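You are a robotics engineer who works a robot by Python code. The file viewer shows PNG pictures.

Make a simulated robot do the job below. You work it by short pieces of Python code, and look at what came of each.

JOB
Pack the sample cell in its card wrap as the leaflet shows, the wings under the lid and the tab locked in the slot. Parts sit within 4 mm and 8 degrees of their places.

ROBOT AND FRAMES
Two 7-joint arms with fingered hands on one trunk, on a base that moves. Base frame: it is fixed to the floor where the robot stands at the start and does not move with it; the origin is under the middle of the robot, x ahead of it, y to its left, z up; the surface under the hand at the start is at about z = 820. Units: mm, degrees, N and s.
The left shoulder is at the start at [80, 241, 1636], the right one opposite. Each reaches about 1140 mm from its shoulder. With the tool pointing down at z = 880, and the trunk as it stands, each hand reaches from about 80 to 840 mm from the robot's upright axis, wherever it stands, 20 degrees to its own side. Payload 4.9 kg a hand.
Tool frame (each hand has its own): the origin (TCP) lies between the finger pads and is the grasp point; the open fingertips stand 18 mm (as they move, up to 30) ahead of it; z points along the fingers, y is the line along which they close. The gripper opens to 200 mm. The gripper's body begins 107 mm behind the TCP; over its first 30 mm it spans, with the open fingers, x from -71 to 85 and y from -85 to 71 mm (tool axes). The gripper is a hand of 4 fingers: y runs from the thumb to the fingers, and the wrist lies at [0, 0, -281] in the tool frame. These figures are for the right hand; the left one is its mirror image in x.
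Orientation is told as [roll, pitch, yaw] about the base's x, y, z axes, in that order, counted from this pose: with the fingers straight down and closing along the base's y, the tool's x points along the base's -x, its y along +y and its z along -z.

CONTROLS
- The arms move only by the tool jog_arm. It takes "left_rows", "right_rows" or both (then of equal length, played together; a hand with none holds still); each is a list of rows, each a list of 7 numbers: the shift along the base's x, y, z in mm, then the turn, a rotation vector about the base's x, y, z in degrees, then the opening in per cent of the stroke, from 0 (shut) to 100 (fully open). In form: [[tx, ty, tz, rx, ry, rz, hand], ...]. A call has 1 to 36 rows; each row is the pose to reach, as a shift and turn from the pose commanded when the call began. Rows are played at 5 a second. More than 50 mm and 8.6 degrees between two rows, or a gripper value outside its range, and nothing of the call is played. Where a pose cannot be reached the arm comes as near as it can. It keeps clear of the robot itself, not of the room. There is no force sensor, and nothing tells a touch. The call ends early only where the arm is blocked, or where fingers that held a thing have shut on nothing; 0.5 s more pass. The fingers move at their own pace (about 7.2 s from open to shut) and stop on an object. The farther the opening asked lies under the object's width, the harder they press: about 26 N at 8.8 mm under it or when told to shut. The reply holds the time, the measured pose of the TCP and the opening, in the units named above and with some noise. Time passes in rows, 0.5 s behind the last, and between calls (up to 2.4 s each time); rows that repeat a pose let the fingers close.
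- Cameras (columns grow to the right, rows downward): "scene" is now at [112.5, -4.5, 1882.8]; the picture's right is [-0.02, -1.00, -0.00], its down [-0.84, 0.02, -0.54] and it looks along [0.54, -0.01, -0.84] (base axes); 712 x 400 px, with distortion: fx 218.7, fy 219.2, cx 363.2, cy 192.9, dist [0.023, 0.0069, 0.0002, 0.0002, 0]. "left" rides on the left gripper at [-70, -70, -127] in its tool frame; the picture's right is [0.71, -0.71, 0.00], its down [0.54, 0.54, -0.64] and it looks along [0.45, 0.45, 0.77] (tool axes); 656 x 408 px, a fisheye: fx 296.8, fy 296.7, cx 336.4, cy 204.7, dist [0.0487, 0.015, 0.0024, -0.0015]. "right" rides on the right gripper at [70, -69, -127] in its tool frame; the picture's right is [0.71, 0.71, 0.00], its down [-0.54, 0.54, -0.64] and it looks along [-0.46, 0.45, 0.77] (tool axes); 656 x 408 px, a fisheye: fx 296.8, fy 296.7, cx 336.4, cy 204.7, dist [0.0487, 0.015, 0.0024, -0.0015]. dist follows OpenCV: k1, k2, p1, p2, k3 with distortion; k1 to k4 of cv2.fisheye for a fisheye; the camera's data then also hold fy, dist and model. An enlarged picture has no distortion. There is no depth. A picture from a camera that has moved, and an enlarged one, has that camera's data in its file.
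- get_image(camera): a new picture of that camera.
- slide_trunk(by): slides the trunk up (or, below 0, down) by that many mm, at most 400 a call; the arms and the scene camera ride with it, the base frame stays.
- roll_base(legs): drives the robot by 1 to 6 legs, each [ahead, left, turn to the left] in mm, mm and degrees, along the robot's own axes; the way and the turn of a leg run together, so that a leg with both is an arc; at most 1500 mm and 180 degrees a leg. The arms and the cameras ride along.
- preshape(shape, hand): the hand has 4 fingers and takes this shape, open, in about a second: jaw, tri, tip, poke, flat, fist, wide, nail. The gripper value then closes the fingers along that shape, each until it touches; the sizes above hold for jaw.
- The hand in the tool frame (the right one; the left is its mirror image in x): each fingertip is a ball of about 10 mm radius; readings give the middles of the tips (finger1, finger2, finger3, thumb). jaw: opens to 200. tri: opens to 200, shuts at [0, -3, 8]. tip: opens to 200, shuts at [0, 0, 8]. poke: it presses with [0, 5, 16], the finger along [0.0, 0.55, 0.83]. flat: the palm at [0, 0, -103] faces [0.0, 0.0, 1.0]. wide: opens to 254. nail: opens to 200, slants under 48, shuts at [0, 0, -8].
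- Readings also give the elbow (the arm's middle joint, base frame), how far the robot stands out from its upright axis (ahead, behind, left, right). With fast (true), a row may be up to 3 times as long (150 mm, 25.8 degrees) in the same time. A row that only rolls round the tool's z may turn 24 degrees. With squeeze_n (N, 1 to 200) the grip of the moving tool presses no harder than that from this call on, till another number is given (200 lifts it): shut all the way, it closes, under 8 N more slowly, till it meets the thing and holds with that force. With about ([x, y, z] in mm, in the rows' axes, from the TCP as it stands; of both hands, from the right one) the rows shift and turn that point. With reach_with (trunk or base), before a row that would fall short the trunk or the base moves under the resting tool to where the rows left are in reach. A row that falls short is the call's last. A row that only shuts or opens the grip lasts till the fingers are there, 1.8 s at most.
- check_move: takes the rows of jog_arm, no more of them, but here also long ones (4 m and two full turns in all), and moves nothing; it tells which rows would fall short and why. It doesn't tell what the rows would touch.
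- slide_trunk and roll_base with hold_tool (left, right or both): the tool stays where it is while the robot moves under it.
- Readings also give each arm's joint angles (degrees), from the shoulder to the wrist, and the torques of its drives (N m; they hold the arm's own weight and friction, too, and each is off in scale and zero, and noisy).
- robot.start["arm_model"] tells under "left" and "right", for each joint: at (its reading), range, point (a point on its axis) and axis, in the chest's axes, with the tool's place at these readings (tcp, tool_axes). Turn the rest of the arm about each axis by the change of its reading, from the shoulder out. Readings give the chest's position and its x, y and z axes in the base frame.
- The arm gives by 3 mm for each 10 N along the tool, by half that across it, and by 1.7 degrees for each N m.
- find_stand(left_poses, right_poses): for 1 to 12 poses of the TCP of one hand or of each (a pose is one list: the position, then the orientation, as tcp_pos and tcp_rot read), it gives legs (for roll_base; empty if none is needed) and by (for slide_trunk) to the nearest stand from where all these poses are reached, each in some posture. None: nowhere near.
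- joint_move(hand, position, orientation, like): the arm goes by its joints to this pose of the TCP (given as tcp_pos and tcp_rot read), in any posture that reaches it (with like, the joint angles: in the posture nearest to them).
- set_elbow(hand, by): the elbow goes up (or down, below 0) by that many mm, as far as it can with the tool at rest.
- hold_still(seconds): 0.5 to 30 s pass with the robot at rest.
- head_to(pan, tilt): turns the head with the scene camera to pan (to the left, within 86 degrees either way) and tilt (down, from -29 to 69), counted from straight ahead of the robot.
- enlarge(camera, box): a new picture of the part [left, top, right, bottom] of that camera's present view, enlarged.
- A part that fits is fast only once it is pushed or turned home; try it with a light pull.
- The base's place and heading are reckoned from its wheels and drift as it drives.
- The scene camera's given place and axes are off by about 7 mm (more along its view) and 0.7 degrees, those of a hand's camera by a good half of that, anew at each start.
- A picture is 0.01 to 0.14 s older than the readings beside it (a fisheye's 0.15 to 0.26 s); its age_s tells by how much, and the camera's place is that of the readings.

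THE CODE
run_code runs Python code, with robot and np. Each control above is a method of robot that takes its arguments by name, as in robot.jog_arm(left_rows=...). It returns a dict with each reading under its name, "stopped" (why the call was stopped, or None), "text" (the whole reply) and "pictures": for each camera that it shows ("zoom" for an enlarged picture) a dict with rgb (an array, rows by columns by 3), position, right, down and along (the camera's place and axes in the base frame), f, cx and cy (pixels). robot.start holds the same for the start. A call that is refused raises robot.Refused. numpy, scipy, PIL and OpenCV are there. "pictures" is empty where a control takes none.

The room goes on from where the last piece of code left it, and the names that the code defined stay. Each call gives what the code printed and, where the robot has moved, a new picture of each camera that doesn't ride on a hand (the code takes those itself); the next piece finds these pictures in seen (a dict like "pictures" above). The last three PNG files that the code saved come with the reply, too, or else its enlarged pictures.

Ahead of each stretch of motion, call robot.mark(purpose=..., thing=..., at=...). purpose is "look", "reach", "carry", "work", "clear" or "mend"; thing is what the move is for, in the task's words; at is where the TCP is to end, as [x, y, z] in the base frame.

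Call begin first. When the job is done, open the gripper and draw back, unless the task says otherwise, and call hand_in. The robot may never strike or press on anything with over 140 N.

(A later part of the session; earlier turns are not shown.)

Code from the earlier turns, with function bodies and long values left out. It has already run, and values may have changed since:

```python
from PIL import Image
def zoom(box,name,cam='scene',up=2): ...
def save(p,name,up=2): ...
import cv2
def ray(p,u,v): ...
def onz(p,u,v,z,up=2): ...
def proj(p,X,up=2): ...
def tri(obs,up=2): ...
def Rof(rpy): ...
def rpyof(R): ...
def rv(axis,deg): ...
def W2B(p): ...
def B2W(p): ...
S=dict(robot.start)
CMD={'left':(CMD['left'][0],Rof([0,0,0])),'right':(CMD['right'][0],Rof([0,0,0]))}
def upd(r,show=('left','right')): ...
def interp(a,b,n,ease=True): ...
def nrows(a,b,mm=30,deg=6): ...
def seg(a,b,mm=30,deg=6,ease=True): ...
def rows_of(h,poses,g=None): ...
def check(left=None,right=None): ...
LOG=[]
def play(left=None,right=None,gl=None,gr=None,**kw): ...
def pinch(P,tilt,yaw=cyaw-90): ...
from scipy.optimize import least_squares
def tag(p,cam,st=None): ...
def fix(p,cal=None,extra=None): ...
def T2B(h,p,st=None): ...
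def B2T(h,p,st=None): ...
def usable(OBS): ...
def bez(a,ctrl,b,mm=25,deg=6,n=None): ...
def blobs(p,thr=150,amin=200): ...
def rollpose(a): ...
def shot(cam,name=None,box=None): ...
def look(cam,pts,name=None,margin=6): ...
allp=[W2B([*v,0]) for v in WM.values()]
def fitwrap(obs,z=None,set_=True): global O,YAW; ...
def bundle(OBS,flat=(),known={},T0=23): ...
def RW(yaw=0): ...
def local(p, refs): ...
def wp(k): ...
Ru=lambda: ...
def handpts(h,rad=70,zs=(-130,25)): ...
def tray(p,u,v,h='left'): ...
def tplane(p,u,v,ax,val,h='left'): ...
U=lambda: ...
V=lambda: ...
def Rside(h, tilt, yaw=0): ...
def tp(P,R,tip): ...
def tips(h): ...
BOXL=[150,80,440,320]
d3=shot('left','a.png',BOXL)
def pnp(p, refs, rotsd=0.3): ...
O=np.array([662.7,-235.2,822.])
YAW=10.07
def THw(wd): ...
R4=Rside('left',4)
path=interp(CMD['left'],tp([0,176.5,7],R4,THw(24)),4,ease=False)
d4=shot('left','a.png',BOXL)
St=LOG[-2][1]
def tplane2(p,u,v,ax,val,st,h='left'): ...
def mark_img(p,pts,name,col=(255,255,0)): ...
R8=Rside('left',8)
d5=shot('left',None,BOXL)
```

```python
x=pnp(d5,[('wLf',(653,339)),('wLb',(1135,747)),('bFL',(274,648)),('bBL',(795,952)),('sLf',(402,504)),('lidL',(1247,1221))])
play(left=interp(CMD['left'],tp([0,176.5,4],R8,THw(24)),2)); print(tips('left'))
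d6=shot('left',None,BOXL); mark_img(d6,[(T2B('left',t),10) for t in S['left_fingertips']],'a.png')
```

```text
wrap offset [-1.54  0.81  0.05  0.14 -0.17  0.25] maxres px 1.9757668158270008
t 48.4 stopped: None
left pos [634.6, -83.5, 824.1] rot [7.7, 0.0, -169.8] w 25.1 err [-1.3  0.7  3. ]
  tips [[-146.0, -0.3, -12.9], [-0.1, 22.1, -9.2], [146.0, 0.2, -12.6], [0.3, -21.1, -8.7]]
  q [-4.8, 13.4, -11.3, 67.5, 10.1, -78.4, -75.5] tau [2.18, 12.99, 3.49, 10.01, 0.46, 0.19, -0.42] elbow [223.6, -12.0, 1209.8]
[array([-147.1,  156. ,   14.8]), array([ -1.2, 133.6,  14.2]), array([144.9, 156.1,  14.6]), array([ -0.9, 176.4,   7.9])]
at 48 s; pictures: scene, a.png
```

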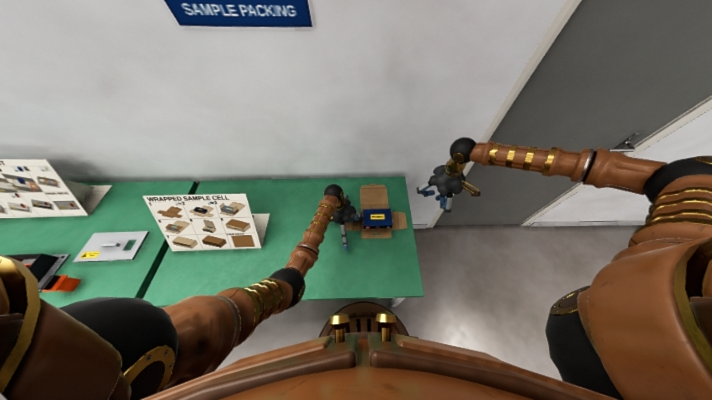

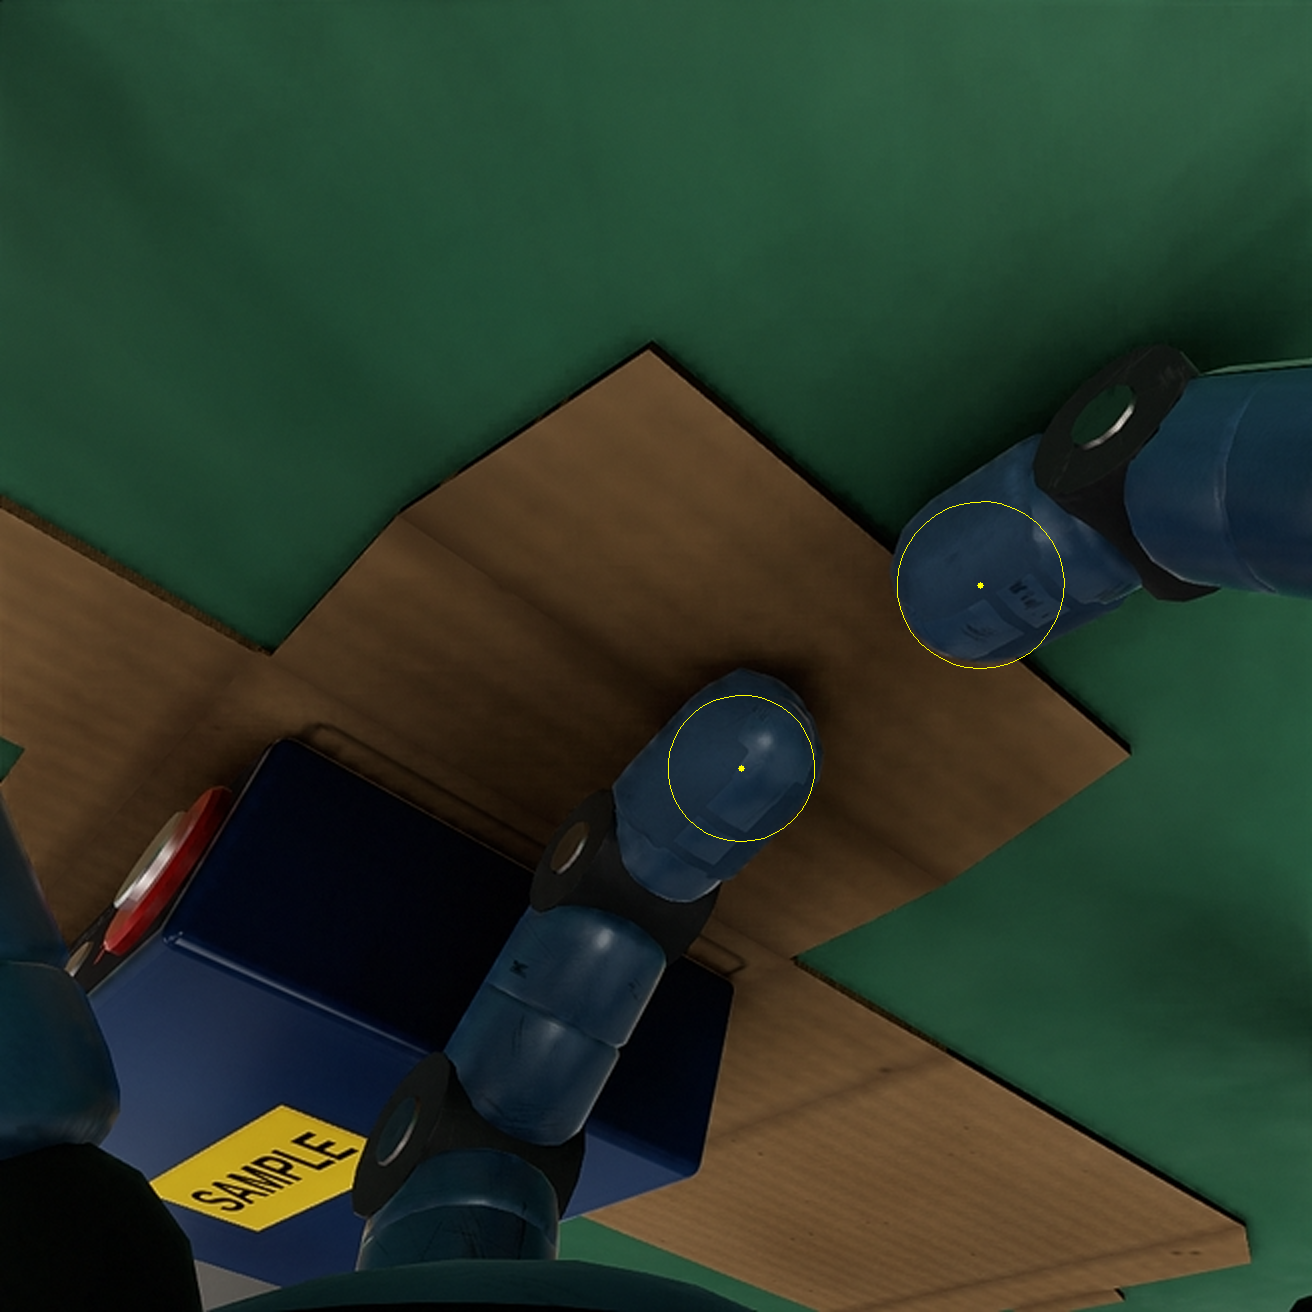

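```python
play(left=interp(CMD['left'],tp([0,168.5,5.5],R8,THw(24)),4,ease=False)); print(tips('left'))
d7=shot('left','a.png',BOXL)
a1=look('scene',allp,'b.png',2)
```

```text
t 49.7 stopped: None
left pos [636.7, -88.9, 825.6] rot [7.3, 0.3, -169.7] w 25.6 err [-0.6  3.2  3. ]
  tips [[-143.4, -0.3, -10.9], [-0.1, 22.1, -9.2], [146.0, 0.2, -12.6], [0.4, -24.3, -6.4]]
  q [-5.4, 13.6, -11.6, 67.8, 9.8, -78.7, -74.4] tau [-1.23, 11.45, 1.65, 8.63, 2.92, 0.66, -0.48] elbow [226.0, -11.6, 1210.8]
[array([-143.5,  149.7,   13.6]), array([ -0.1, 127.8,  15.5]), array([145.9, 150.6,  16.9]), array([  0.3, 173.5,   6.9])]
at 50 s; pictures: scene, a.png, b.png
```

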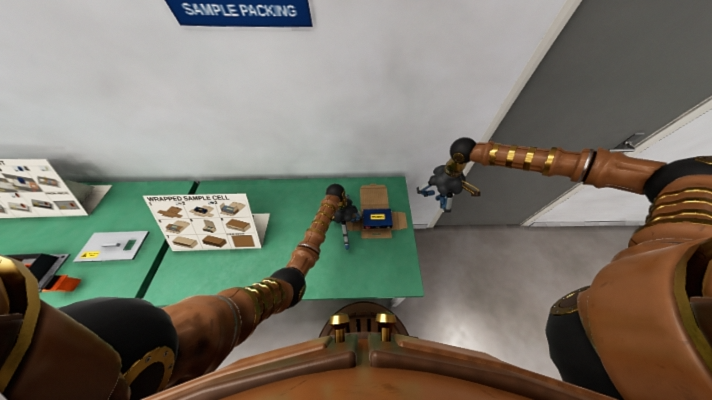

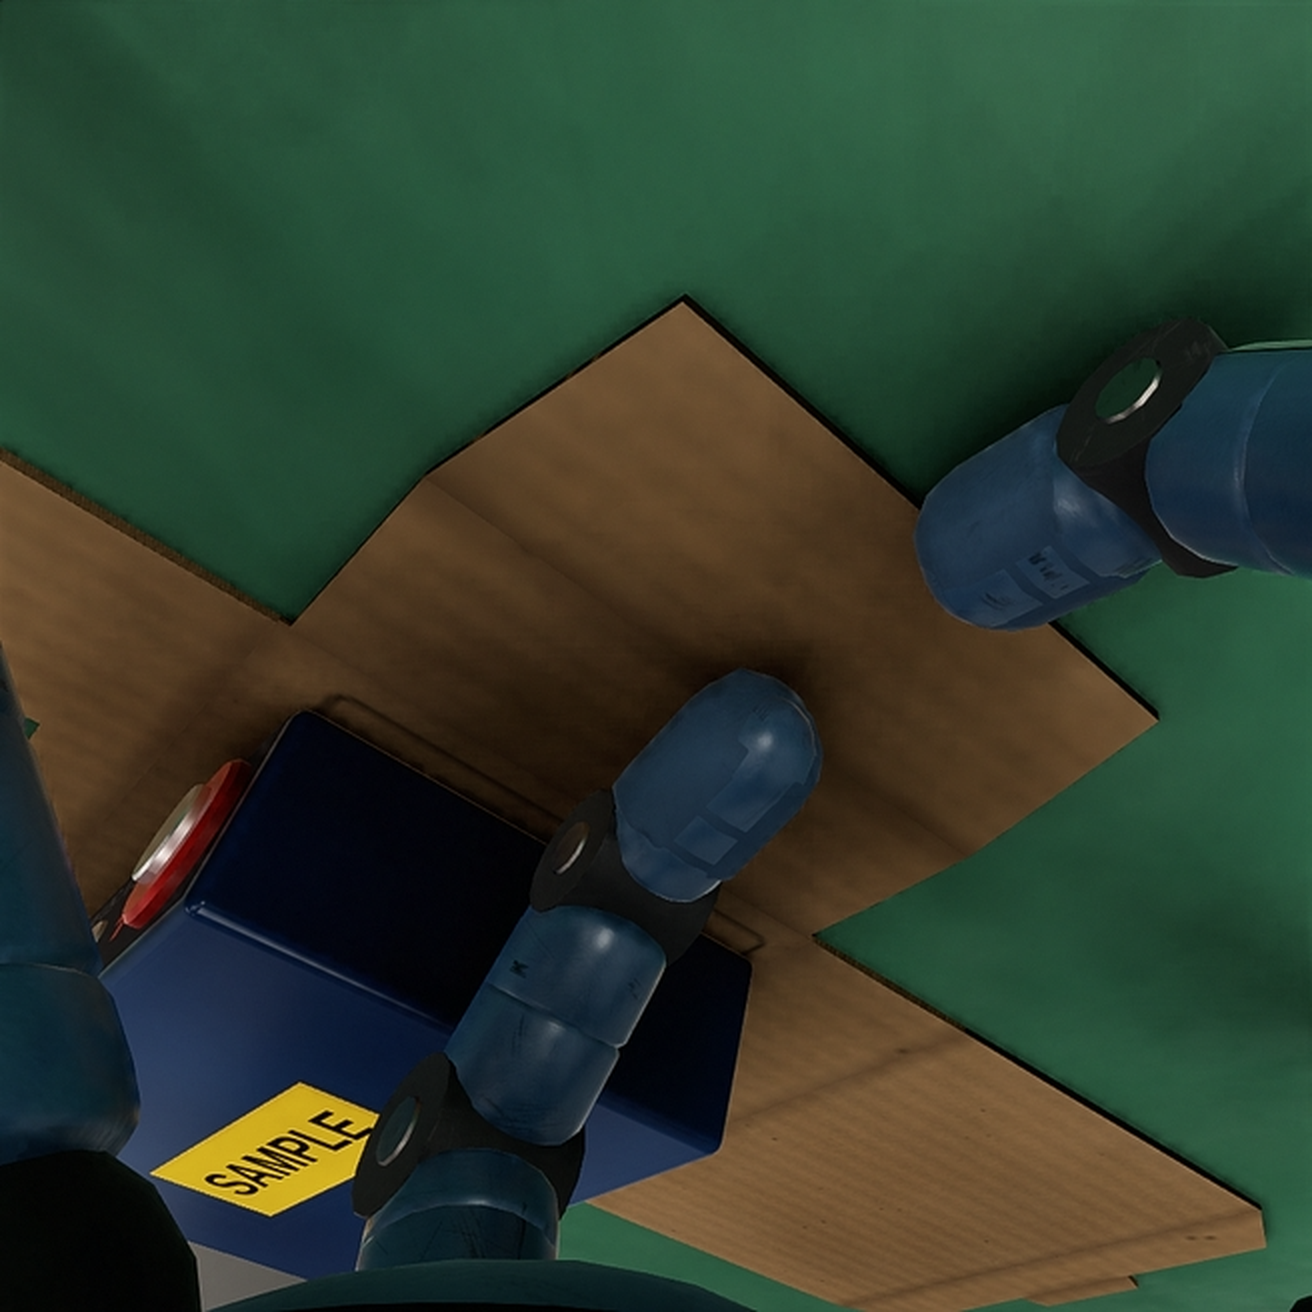

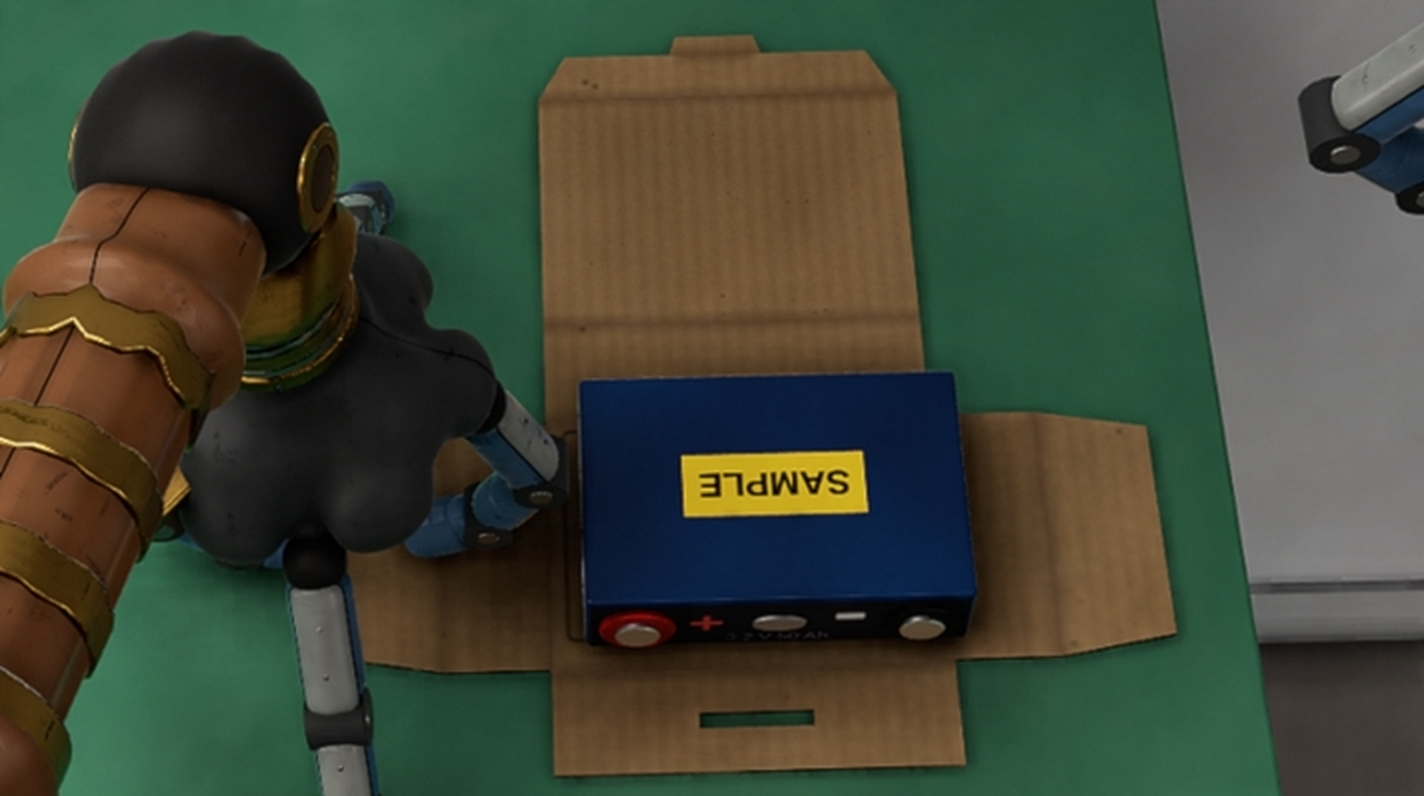

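```python
path=[tp([0,v,w],R8,THw(24)) for v,w in((169.2,7.5),(169.4,10),(169.2,13),(168.5,17))]
play(left=path); print(tips('left'))
d8=shot('left','a.png',BOXL)
a1=look('scene',allp,'b.png',2)
```

```text
t 51.0 stopped: None
left pos [636.0, -89.4, 833.0] rot [7.7, 0.1, -169.8] w 24.1 err [-1.3  2.7 -1.1]
  tips [[-143.4, -0.3, -10.9], [-0.1, 22.1, -9.2], [146.0, 0.2, -12.6], [-0.2, -21.9, -7.1]]
  q [-5.2, 13.2, -11.5, 69.5, 10.1, -80.0, -74.6] tau [0.14, 16.4, 3.28, 12.94, 2.05, 0.66, -0.39] elbow [222.2, -11.8, 1209.2]
[array([-144.2,  149.7,   21.5]), array([ -0.9, 127.6,  23.1]), array([145.2, 150. ,  23.8]), array([ -1.1, 170.9,  15.1])]
at 51 s; pictures: scene, a.png, b.png
```

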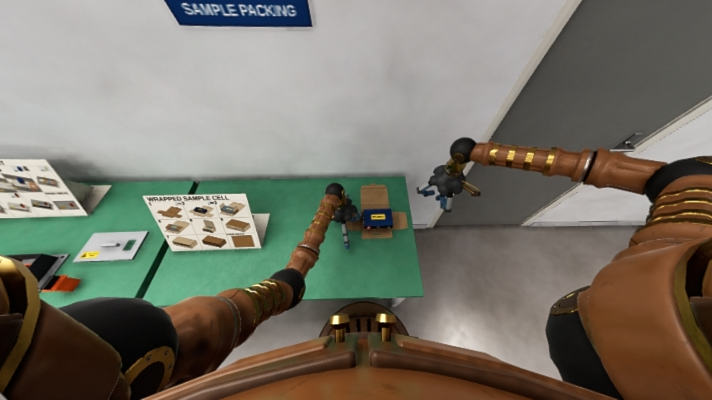

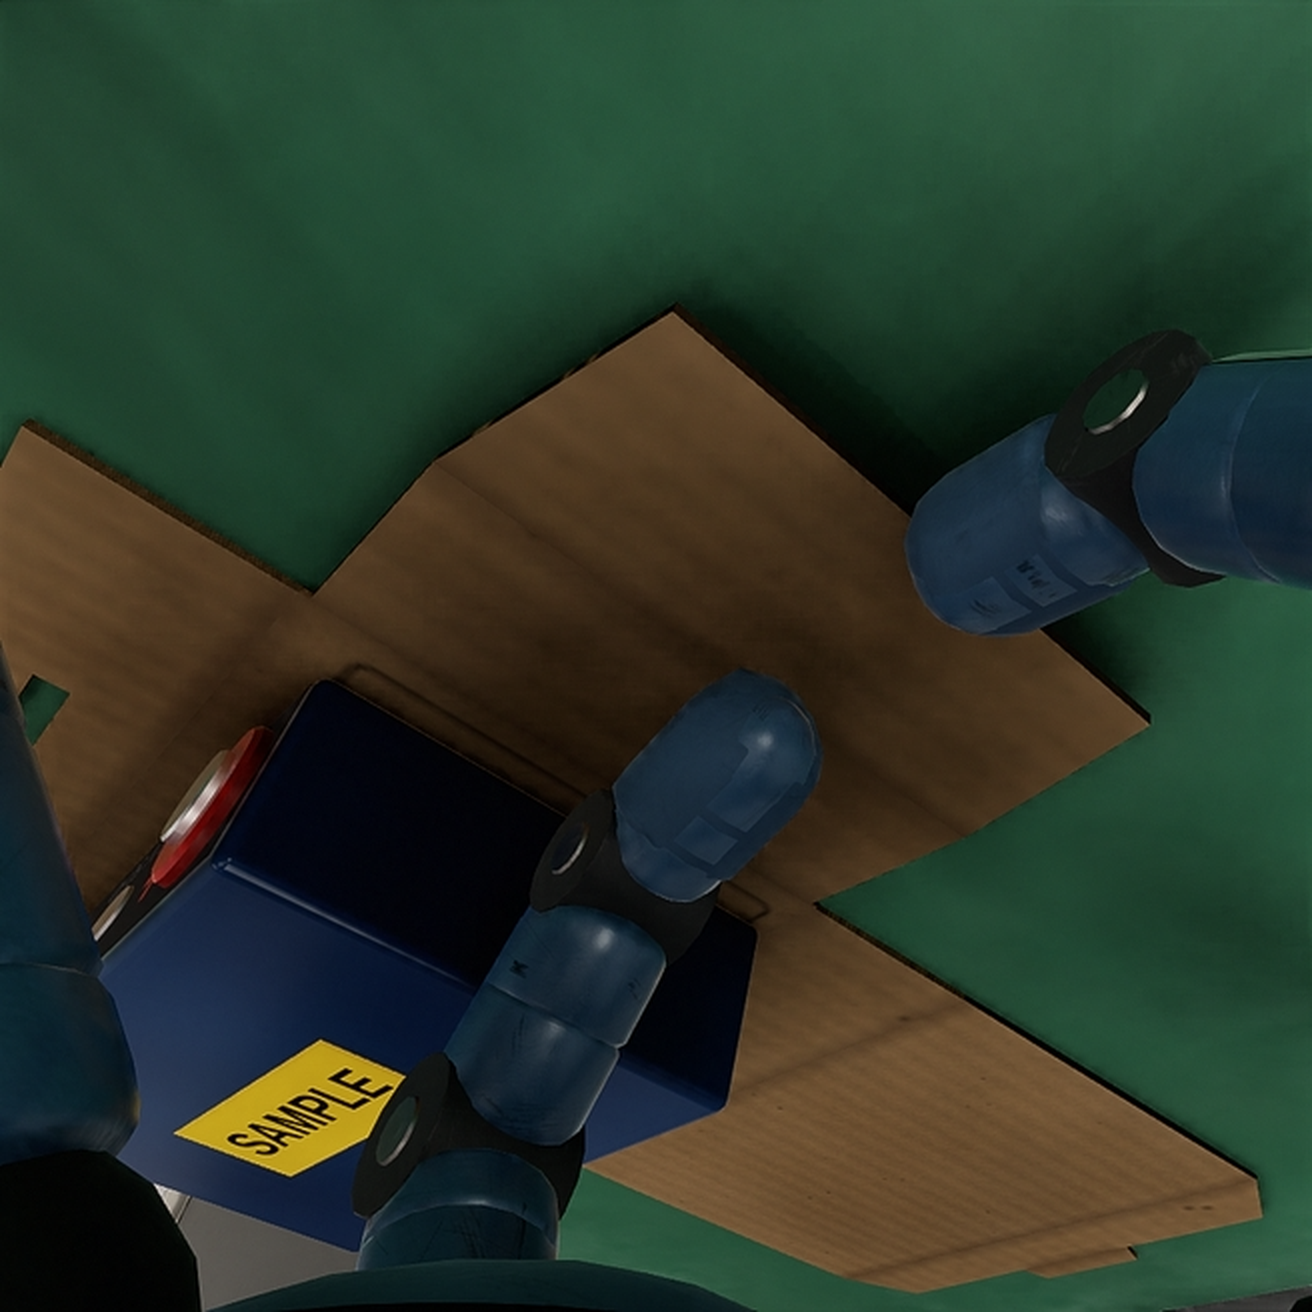

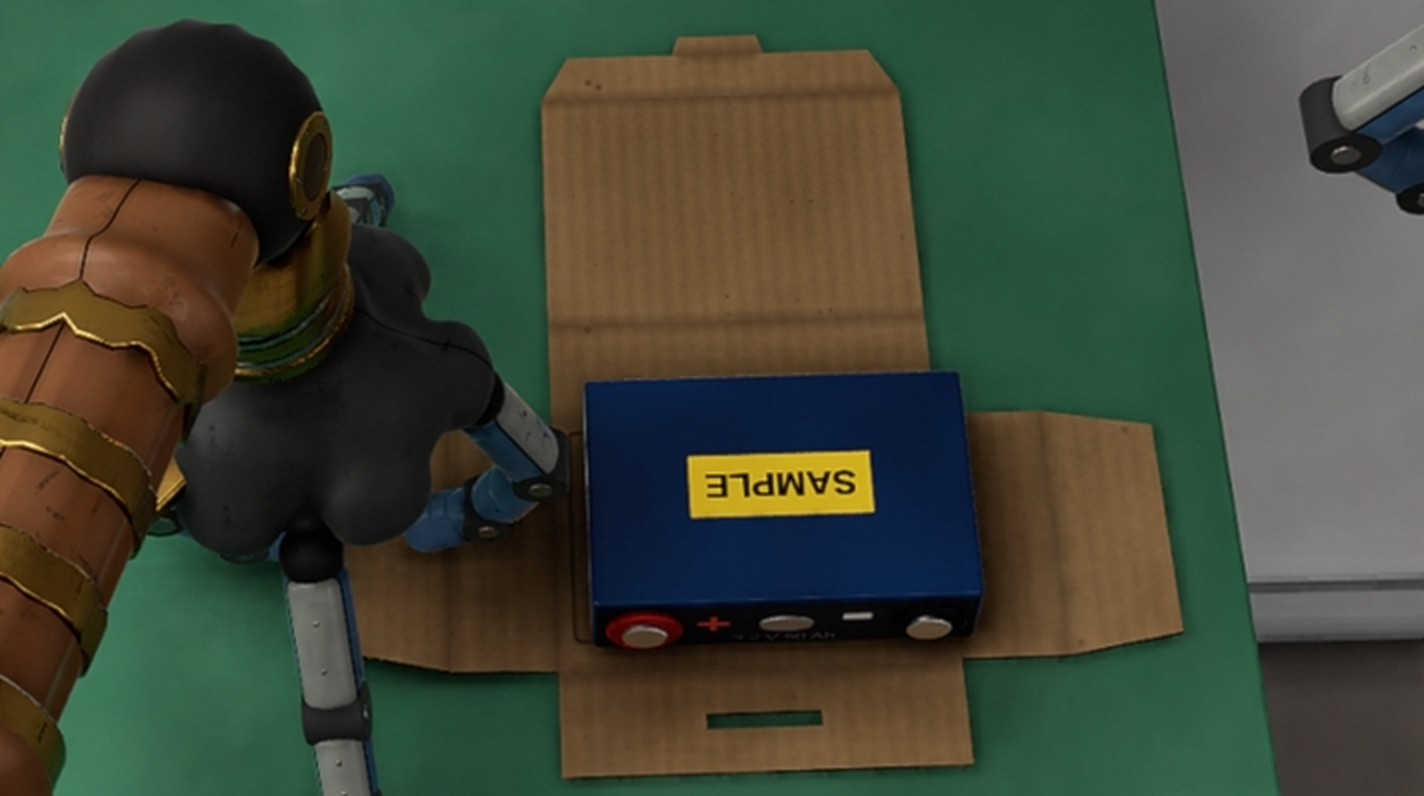

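```python
ob=[('fL',a1,(561,778)),('fR',a1,(973,763)),('bFR',a1,(963,658)),('bFL',a1,(558,672)),('wRf',a1,(1183,632)),('wRb',a1,(1152,424)),('lipL',a1,(567,59)),('lipR',a1,(868,49))]
fitwrap(ob)
def wing_edge(t1,t2): 
    a,b=np.radians(t1),np.radians(t1+t2); return np.array([77.8+41.2*np.cos(a)+44.5*np.cos(b),-1+41.2*np.sin(a)+44.5*np.sin(b)])
R8=Rside('left',8)
path=[tp([0,*(wing_edge(t,t)+[9,8.5])],R8,THw(24)) for t in (6.5,9,12,15,18.5,22,26,30,34,38,41)]
robot.mark(purpose='work',thing='left wing',at=list(path[-1][0]))
play(left=path); print(tips('left'))
d9=shot('left','a.png',BOXL)
a1=look('scene',allp,'b.png',2)
```

```text
scene [ 663.1 -238.2] 10.357 0.532 1.001
all [ 663.1 -238.2] 10.356919914920459 0.5315045896818447
t 53.6 stopped: None
left pos [645.7, -139.2, 896.1] rot [7.7, 0.1, -169.8] w 24.8 err [ 0.7 -0.4  0.4]
  tips [[-143.4, -0.3, -10.9], [-0.1, 22.1, -9.2], [146.0, 0.2, -12.6], [-0.3, -22.6, -8.4]]
  q [-8.6, 13.8, -13.2, 77.5, 10.2, -87.8, -68.1] tau [2.23, 15.21, 5.06, 13.46, 0.73, -0.05, -0.63] elbow [229.8, -18.4, 1208.5]
[array([-142.8,  102.6,   84.6]), array([ 0.5, 79.8, 86.2]), array([146.6, 101.6,  86.9]), array([  0.4, 124. ,  79.4])]
at 54 s; pictures: scene, a.png, b.png
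```

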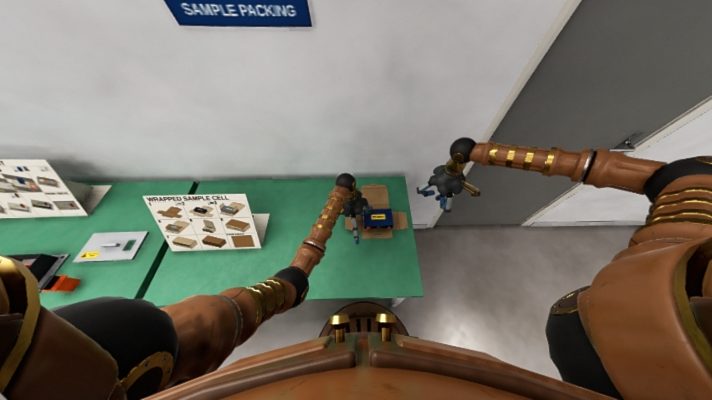

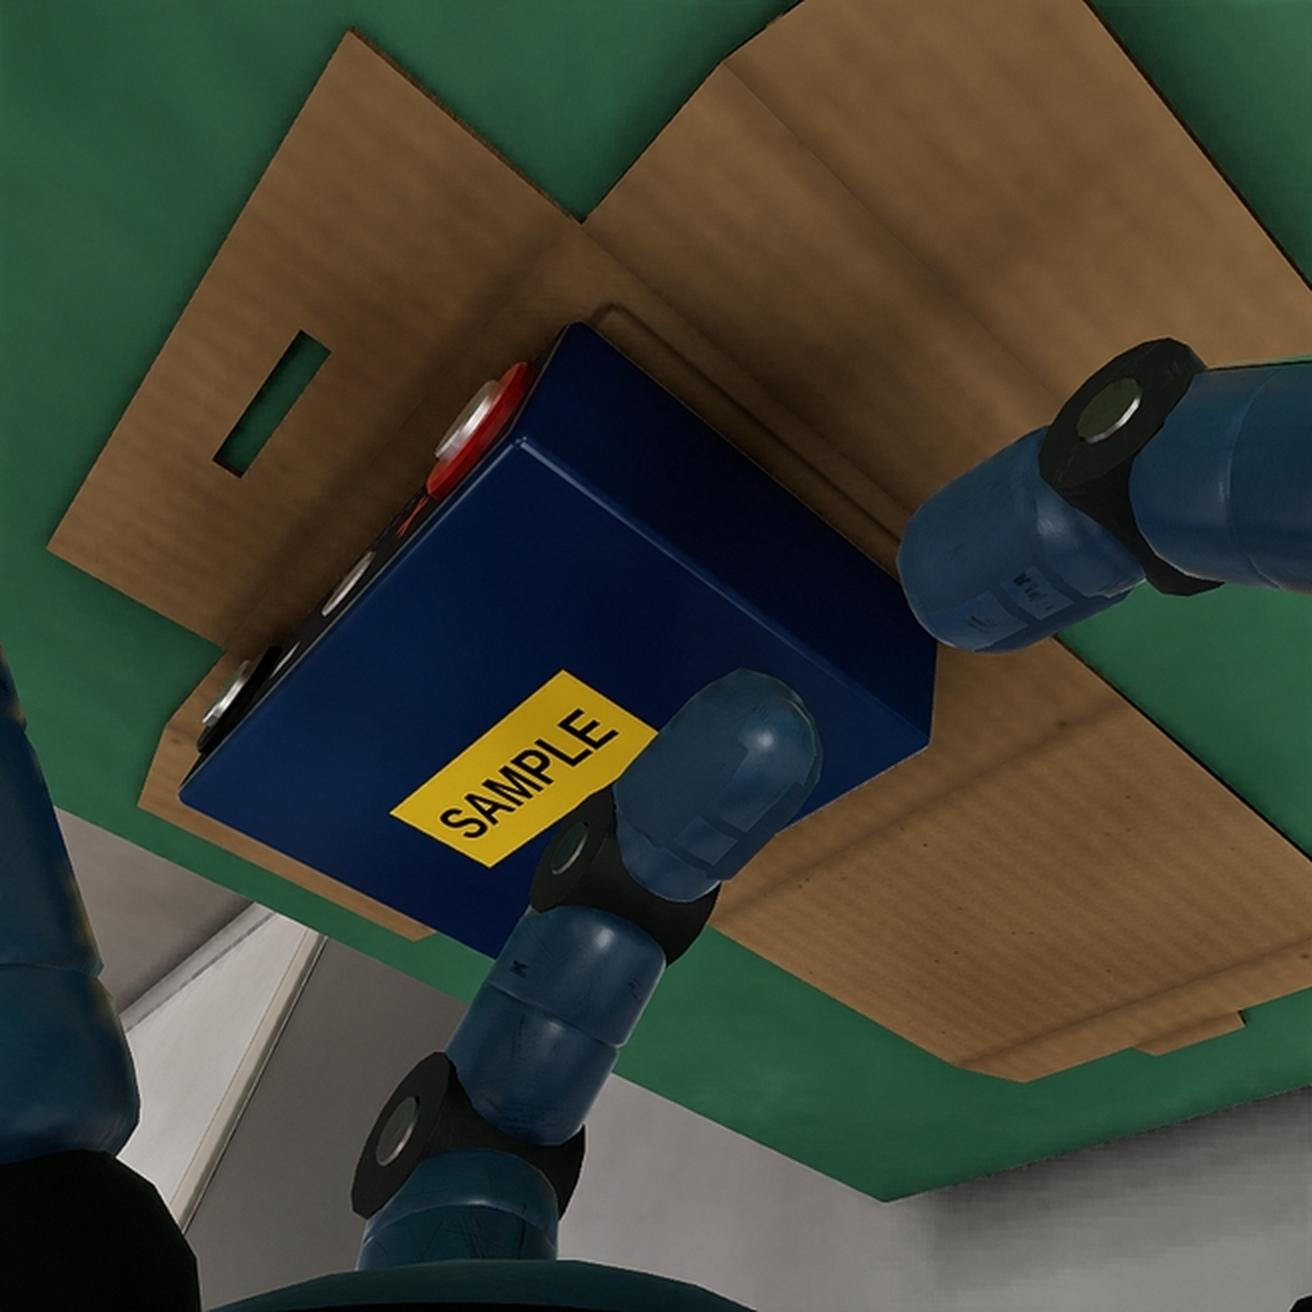

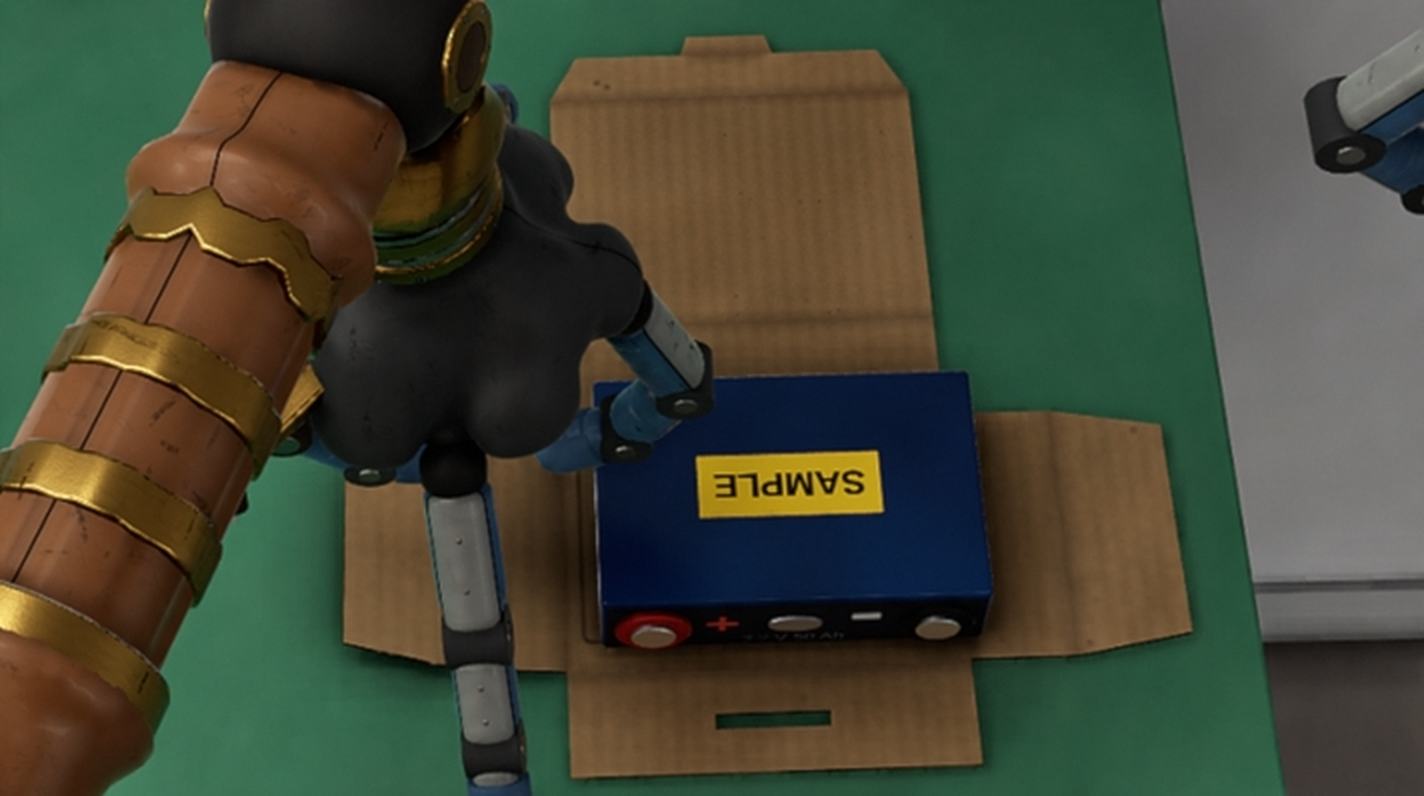

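```python
ANG=dict(sL=0.,wL=0.,sR=0.,wR=0.,f=0.,b=0.,lid=0.,lip=0.,tab=0.)
CH={'L':((0,1),77.8,[('sL',41.2),('wL',44.5)]),'R':((0,-1),77.8,[('sR',41.2),('wR',44.5)]),'F':((-1,0),53.2,[('f',42.6)]),'B':((1,0),53.2,[('b',45.2),('lid',111.3),('lip',22.8),('tab',9.2)])}
def frames(A):
    F={}
    for c,(d,r0,links) in CH.items():
        d=np.array([*d,0.]); z=np.array([0,0,1.]); side=np.array([1.,0,0]) if d[1] else np.array([0,1.,0]); p=d*r0-z; a=0
        for n_,L in links:
            a+=np.radians(A[n_]); e=d*np.cos(a)+z*np.sin(a); nn=-d*np.sin(a)+z*np.cos(a); F[n_]=(p,e,side,nn,L); p=p+e*L
    F['base']=(np.array([-53.2,0,-1]),np.array([1.,0,0]),np.array([0,1.,0]),np.array([0,0,1.]),106.4)
    return F
PT={'fR':('f',42.6,-77.1),'fL':('f',42.6,77.1),'bFR':('base',0,-77.8),'bFL':('base',0,77.8),'bBR':('base',106.4,-77.8),'bBL':('base',106.4,77.8),
'wRf':('wR',44.5,-44.8),'wRb':('wR',44.5,44.9),'wLf':('wL',44.5,-44.8),'wLb':('wL',44.5,44.9),'sRf':('sR',41.2,-53),'sRb':('sR',41.2,52.8),'sLf':('sL',41.2,-53),'sLb':('sL',41.2,52.8),
'backL':('b',45.2,77.4),'backR':('b',45.2,-77.4),'lidL':('lid',111.3,77.5),'lidR':('lid',111.3,-77.5),'lipL':('lip',22.8,65.6),'lipR':('lip',22.8,-65.6),'tabL0':('lip',22.8,19.9),'tabR0':('lip',22.8,-19.9),'tabL':('tab',9.2,17.2),'tabR':('tab',9.2,-17.2),
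'slot1':('f',25,-21.7),'slot2':('f',19,-21.7),'slot3':('f',19,21.7),'slot4':('f',25,21.7)}
def cpt(k,F):
    n_=1.
    if k[-1]=='-': n_=-1.; k=k[:-1]
    elif k[-1]=='.': n_=0.; k=k[:-1]
    pn,s,t=PT[k]; p,e,sd,nn,L=F[pn]; return p+e*s+sd*t+nn*n_
POLY=[['bFL','bFR','bBR','bBL'],['bFL','fL','fR','bFR'],['slot1','slot2','slot3','slot4'],['bFL','sLf','sLb','bBL'],['sLf','wLf','wLb','sLb'],['bFR','sRf','sRb','bBR'],['sRf','wRf','wRb','sRb'],['bBL','backL','backR','bBR'],['backL','lidL','lidR','backR'],['lidL','lipL','lipR','lidR'],['tabL0','tabL','tabR','tabR0']]
CELL=np.array([3.6,-10,0.])
def cellpt(k,c=None):
    c=CELL if c is None else c
    d={'lFL':(-13,35.1,40),'lFR':(-13,-35.1,40),'lBL':(13,35.1,40),'lBR':(13,-35.1,40),'cFL':(-47.5,73.5,39.3),'cFR':(-47.5,-73.5,39.3),'cBL':(47.5,73.5,39.3),'cBR':(47.5,-73.5,39.3)}[k]
    return rv([0,0,1],c[2])@np.array(d,float)+[c[0],c[1],0]
def fitcard(obs,free,set_=True,pose=True,cell=False):
    global O,YAW,CELL
    pics=[]; 
    for k,p,uv in obs:
        if not any(p['shot']==q for q in pics): pics.append(p['shot'])
    nf=len(free)
    def unpack(x):
        A=dict(ANG); A.update(zip(free,x[6:6+nf])); return A
    def res(x,full=False):
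        F=frames(unpack(x)); out=[]; Rz=rv([0,0,1],x[2]); cache={}
        for k,p,uv in obs:
            m=cellpt(k,CELL+x[3:6]) if (k[0] in 'lc' and k[1] in 'FB') else cpt(k,F)
            j=pics.index(p['shot']); sh=x[6+nf+3*j:9+nf+3*j]
            if id(p) not in cache: cache[id(p)]=fix(p)
            q=cache[id(p)]; Xb=W2B(Rz@m+[x[0],x[1],0]+sh); sc=np.linalg.norm(Xb-q['position'])/q['f']/2
            out.append((proj(q,Xb)[0]-uv)*sc/np.hypot(.3,1.5*sc))
        if full: return np.array(out)
        sds=np.concatenate([[.5,.5,.5] if s[0]=='scene' else [1.3,1.3,1.3] for s in pics])
        return np.r_[np.ravel(out),x[:3]/(30 if pose else .01),x[3:6]/(30 if cell else .01),x[6+nf:]/sds,(x[6:6+nf]-x0[6:6+nf])/200]
    x0=np.r_[np.zeros(6),[ANG[f] for f in free],np.zeros(3*len(pics))]
    s=least_squares(res,x0); x=s.x; sd=np.sqrt(np.diag(np.linalg.pinv(s.jac.T@s.jac)))
    e=np.linalg.norm(res(x,True),axis=1)
    print('pose d',x[:3],'cell',CELL+x[3:6],{f:(round(float(x[6+i]),1),round(float(sd[6+i]),1)) for i,f in enumerate(free)},'cam shifts',dict(zip(pics,x[6+nf:].reshape(-1,3))),'worst',obs[int(e.argmax())][0],round(float(e.max()),1))
    if set_: O=W2B([x[0],x[1],0]); YAW+=x[2]; ANG.update(unpack(x)); CELL=CELL+x[3:6]
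def overlay(p,name,A=None):
    im=cv2.resize(np.asarray(p['rgb']).astype('uint8'),None,fx=2,fy=2,interpolation=cv2.INTER_CUBIC); q=fix(p); F=frames(A or ANG)
    for pl_ in POLY:
        P=[cpt(k+'.',F) for k in pl_]; P=[W2B(a+(b-a)*t) for a,b in zip(P,P[1:]+P[:1]) for t in np.linspace(0,1,6)]
        cv2.polylines(im,[proj(q,P).astype('int32')],True,(255,255,0),1,cv2.LINE_AA)
    Image.fromarray(im).save(name)
f=shot('left','c.png')
ob=[('fL',a1,(571,778)),('fR',a1,(983,763)),('bFR',a1,(972,658)),('bFL',a1,(567,672)),('wRf',a1,(1193,631)),('wRb',a1,(1161,424)),('lipL',a1,(576,59)),('lipR',a1,(877,49)),('wLf',a1,(343,642)),
('fL',d9,(349,33)),('fR',d9,(47,548)),('bFL',d9,(580,224)),('sLf',d9,(724,60)),('lFL',d9,(563,670)),('lFR',d9,(389,812)),('lBR',d9,(490,868)),('lFL',a1,(700,519)),('lFR',a1,(884,512)),('lBL',a1,(696,456)),('lBR',a1,(878,450))]
fitcard(ob,['sL','wL'],cell=True); overlay(f,'c.png')
```

```text
pose d [-0.1 -1.8  0. ] cell [ 3.6 -9.1 -0. ] {'sL': (8.4, 1.1), 'wL': (2.6, 3.0)} cam shifts {('scene', 53.6): array([0.1, 0.1, 0.1]), ('left', 53.6): array([-0.4, -0.9,  1.4])} worst fR 1.0
at 54 s; pictures: c.png
```

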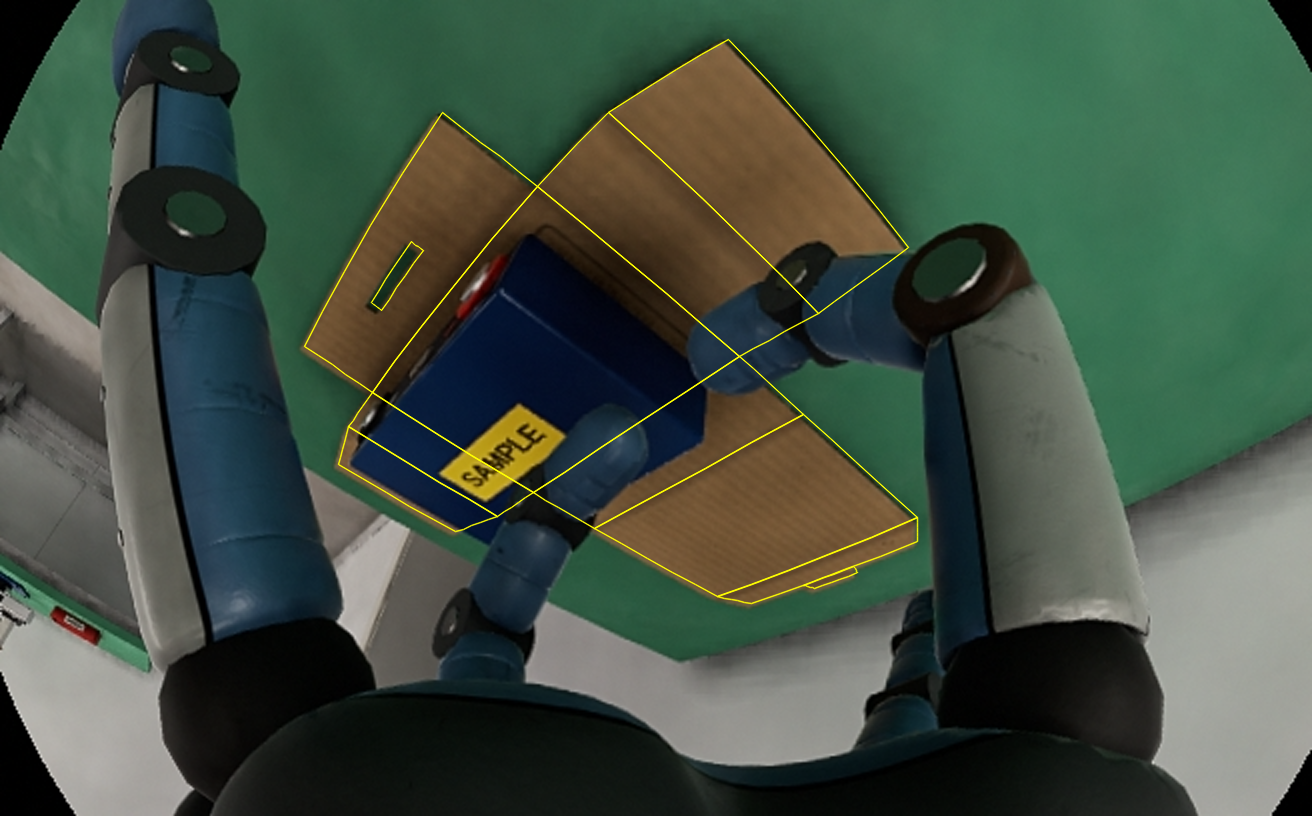

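```python
R16=Rside('left',16)
def face(a,s,n,h0=(77.8,-1)):
    a=np.radians(a); return np.array(h0)+s*np.array([np.cos(a),np.sin(a)])+n*np.array([np.sin(a),-np.cos(a)])
p1=tp([0,176,10],R16,THw(24))
path=bez(CMD['left'],[p1[0]+V()*12+[0,0,60],p1[0]+V()*8+[0,0,8]],p1,mm=14)
path+=[tp([0,172.5,10],R16,THw(24))]
path+=[tp([0,*(wing_edge(a,2.6)+[9.3,-3.5])],R16,THw(24)) for a in (11,15,20,26,32)]
path+=[tp([0,*face(a,s,n)],R16,THw(24)) for a,s,n in ((39,88,9.5),(45,83,11),(51,76,11),(56,69,11),(60,63,11))]
robot.mark(purpose='work',thing='left wing',at=list(path[-1][0]))
play(left=path); print(tips('left'))
d10=shot('left','a.png')
a1=look('scene',allp,'b.png',2)
```

```text
t 57.8 stopped: None
left pos [644.9, -145.3, 868.3] rot [15.8, -0.1, -169.5] w 23.9 err [-1.3  1.  -0.1]
  tips [[-143.4, -0.3, -10.9], [-0.1, 22.1, -9.2], [145.8, 0.2, -13.9], [-0.4, -21.2, -7.6]]
  q [-6.9, 13.0, -11.3, 73.5, 17.8, -81.2, -73.2] tau [1.97, 14.69, 4.12, 12.56, 1.2, 0.21, -0.37] elbow [220.4, -15.2, 1207.1]
[array([-144.5,   99.4,   57. ]), array([-1.1, 77.7, 61.2]), array([144.7, 100.3,  59.5]), array([ -1.5, 118.9,  47.8])]
at 58 s; pictures: scene, a.png, b.png
```

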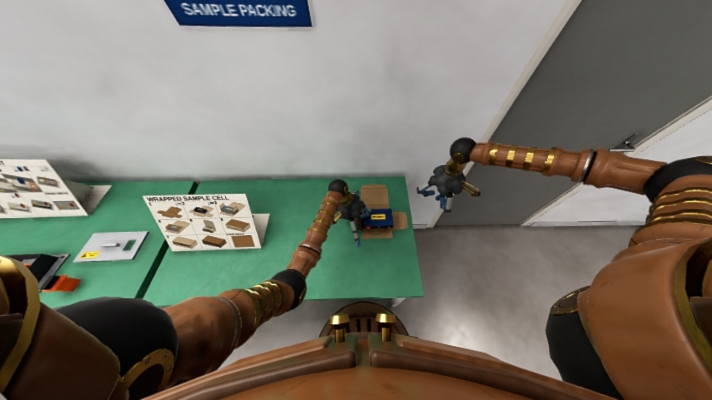

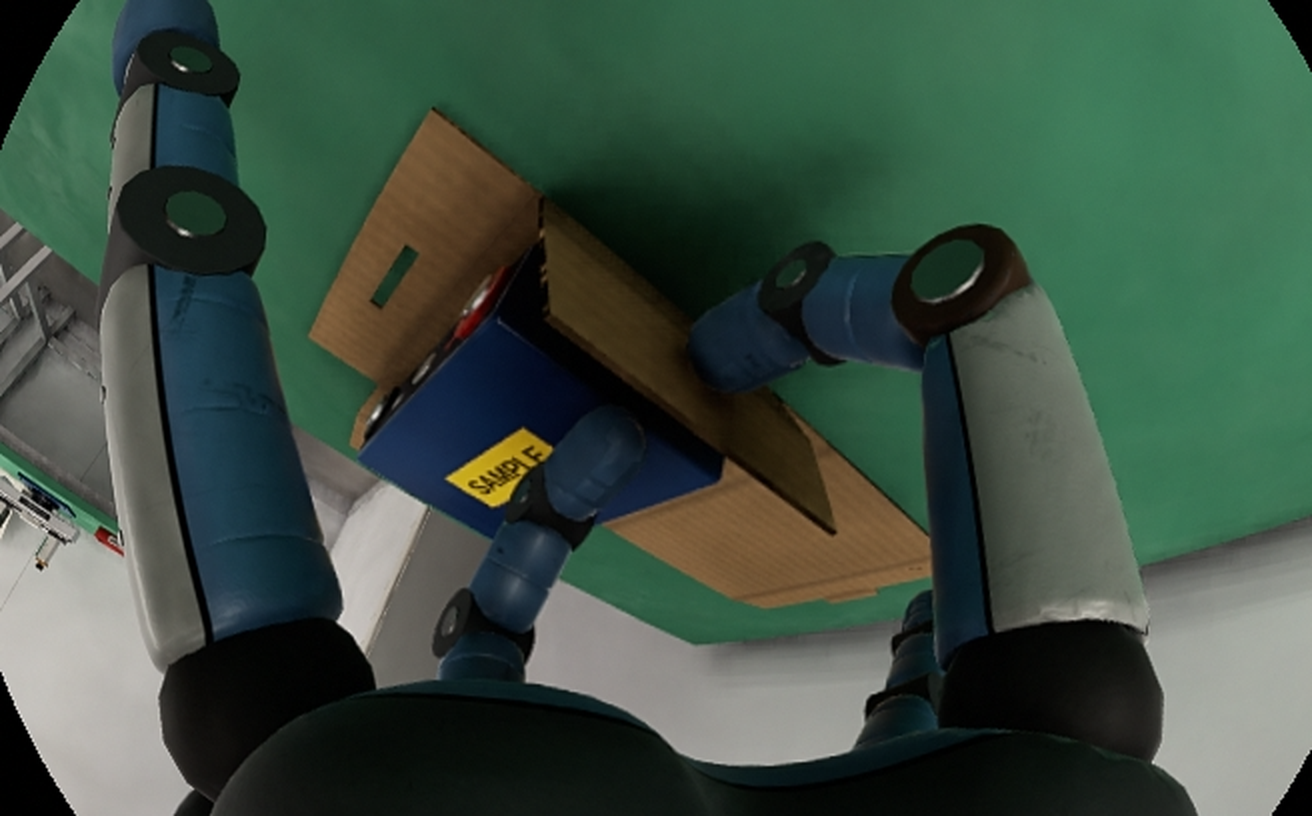

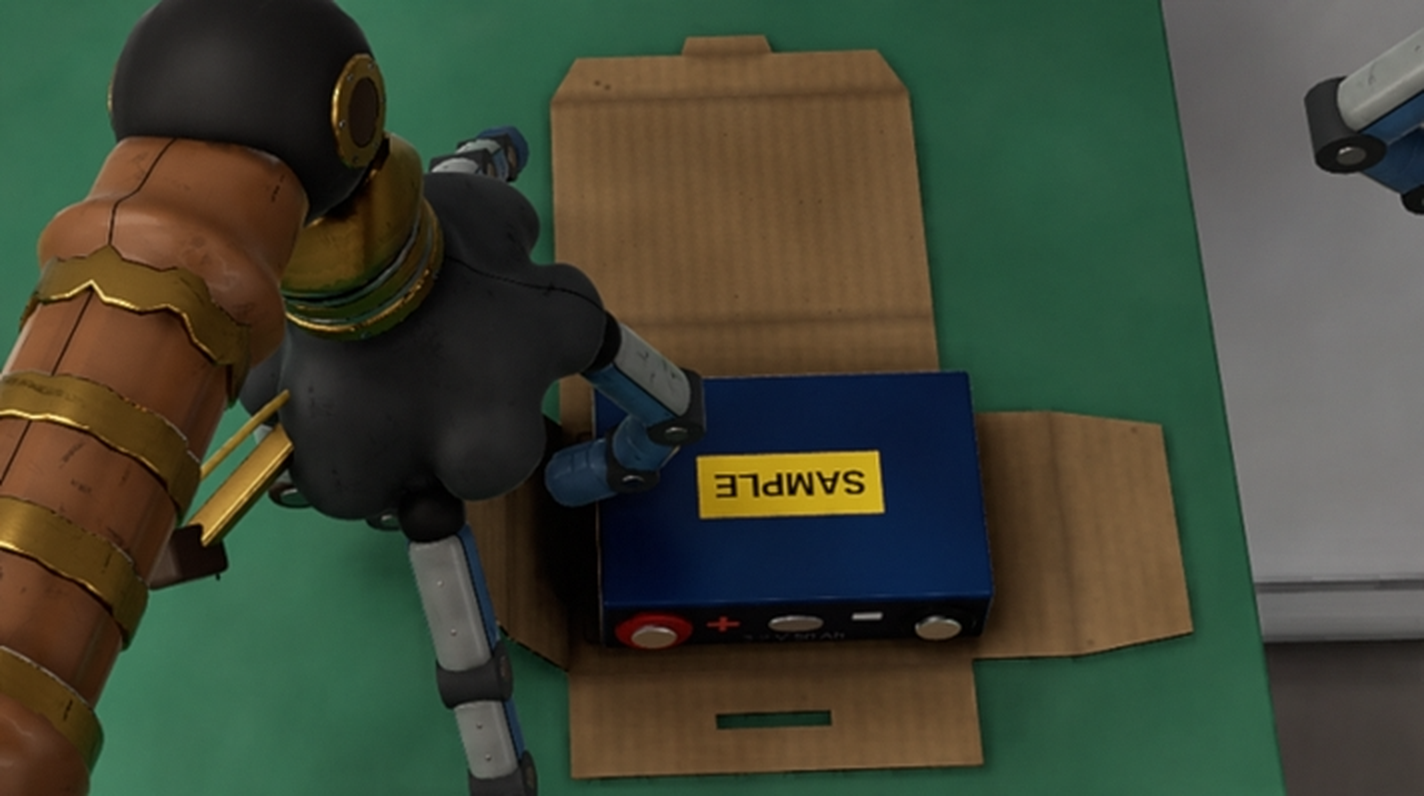

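```python
ob=[('fL',d10,(432,109)),('fR',d10,(308,335)),('lFL',d10,(524,428)),('lFR',d10,(445,477)),('lBR',d10,(491,508)),('wLf.',d10,(546,319)),('wLb.',d10,(835,534)),('sLf.',d10,(542,199)),('sLb.',d10,(812,440))]
fitcard(ob,['sL','wL'],pose=False)
play(left=[tp([0,*face(a,63,11)],R16,THw(24)) for a in (56,50,44)]); print(tips('left'))
d11=shot('left','a.png')
```

```text
pose d [-0.  0. -0.] cell [ 3.6 -9.1 -0. ] {'sL': (55.3, 0.7), 'wL': (15.6, 1.2)} cam shifts {('left', 57.8): array([-1.2,  2.5, -0.6])} worst sLf. 4.9
t 58.8 stopped: None
left pos [643.9, -135.2, 856.4] rot [15.9, -0.1, -169.5] w 25.2 err [-0.1 -0.7  1.2]
  tips [[-143.4, -0.3, -10.9], [-0.1, 22.1, -9.2], [145.8, 0.2, -13.9], [-0.1, -21.9, -8.2]]
  q [-6.0, 12.8, -10.9, 71.9, 17.9, -79.8, -75.0] tau [2.69, 14.68, 3.86, 13.8, 0.99, 0.1, -0.5] elbow [220.6, -13.4, 1209.8]
[array([-143.6,  109.5,   45.1]), array([-0.3, 87.8, 49.3]), array([145.6, 110.5,  47.6]), array([ -0.4, 129.8,  36.3])]
at 59 s; pictures: scene, a.png
```

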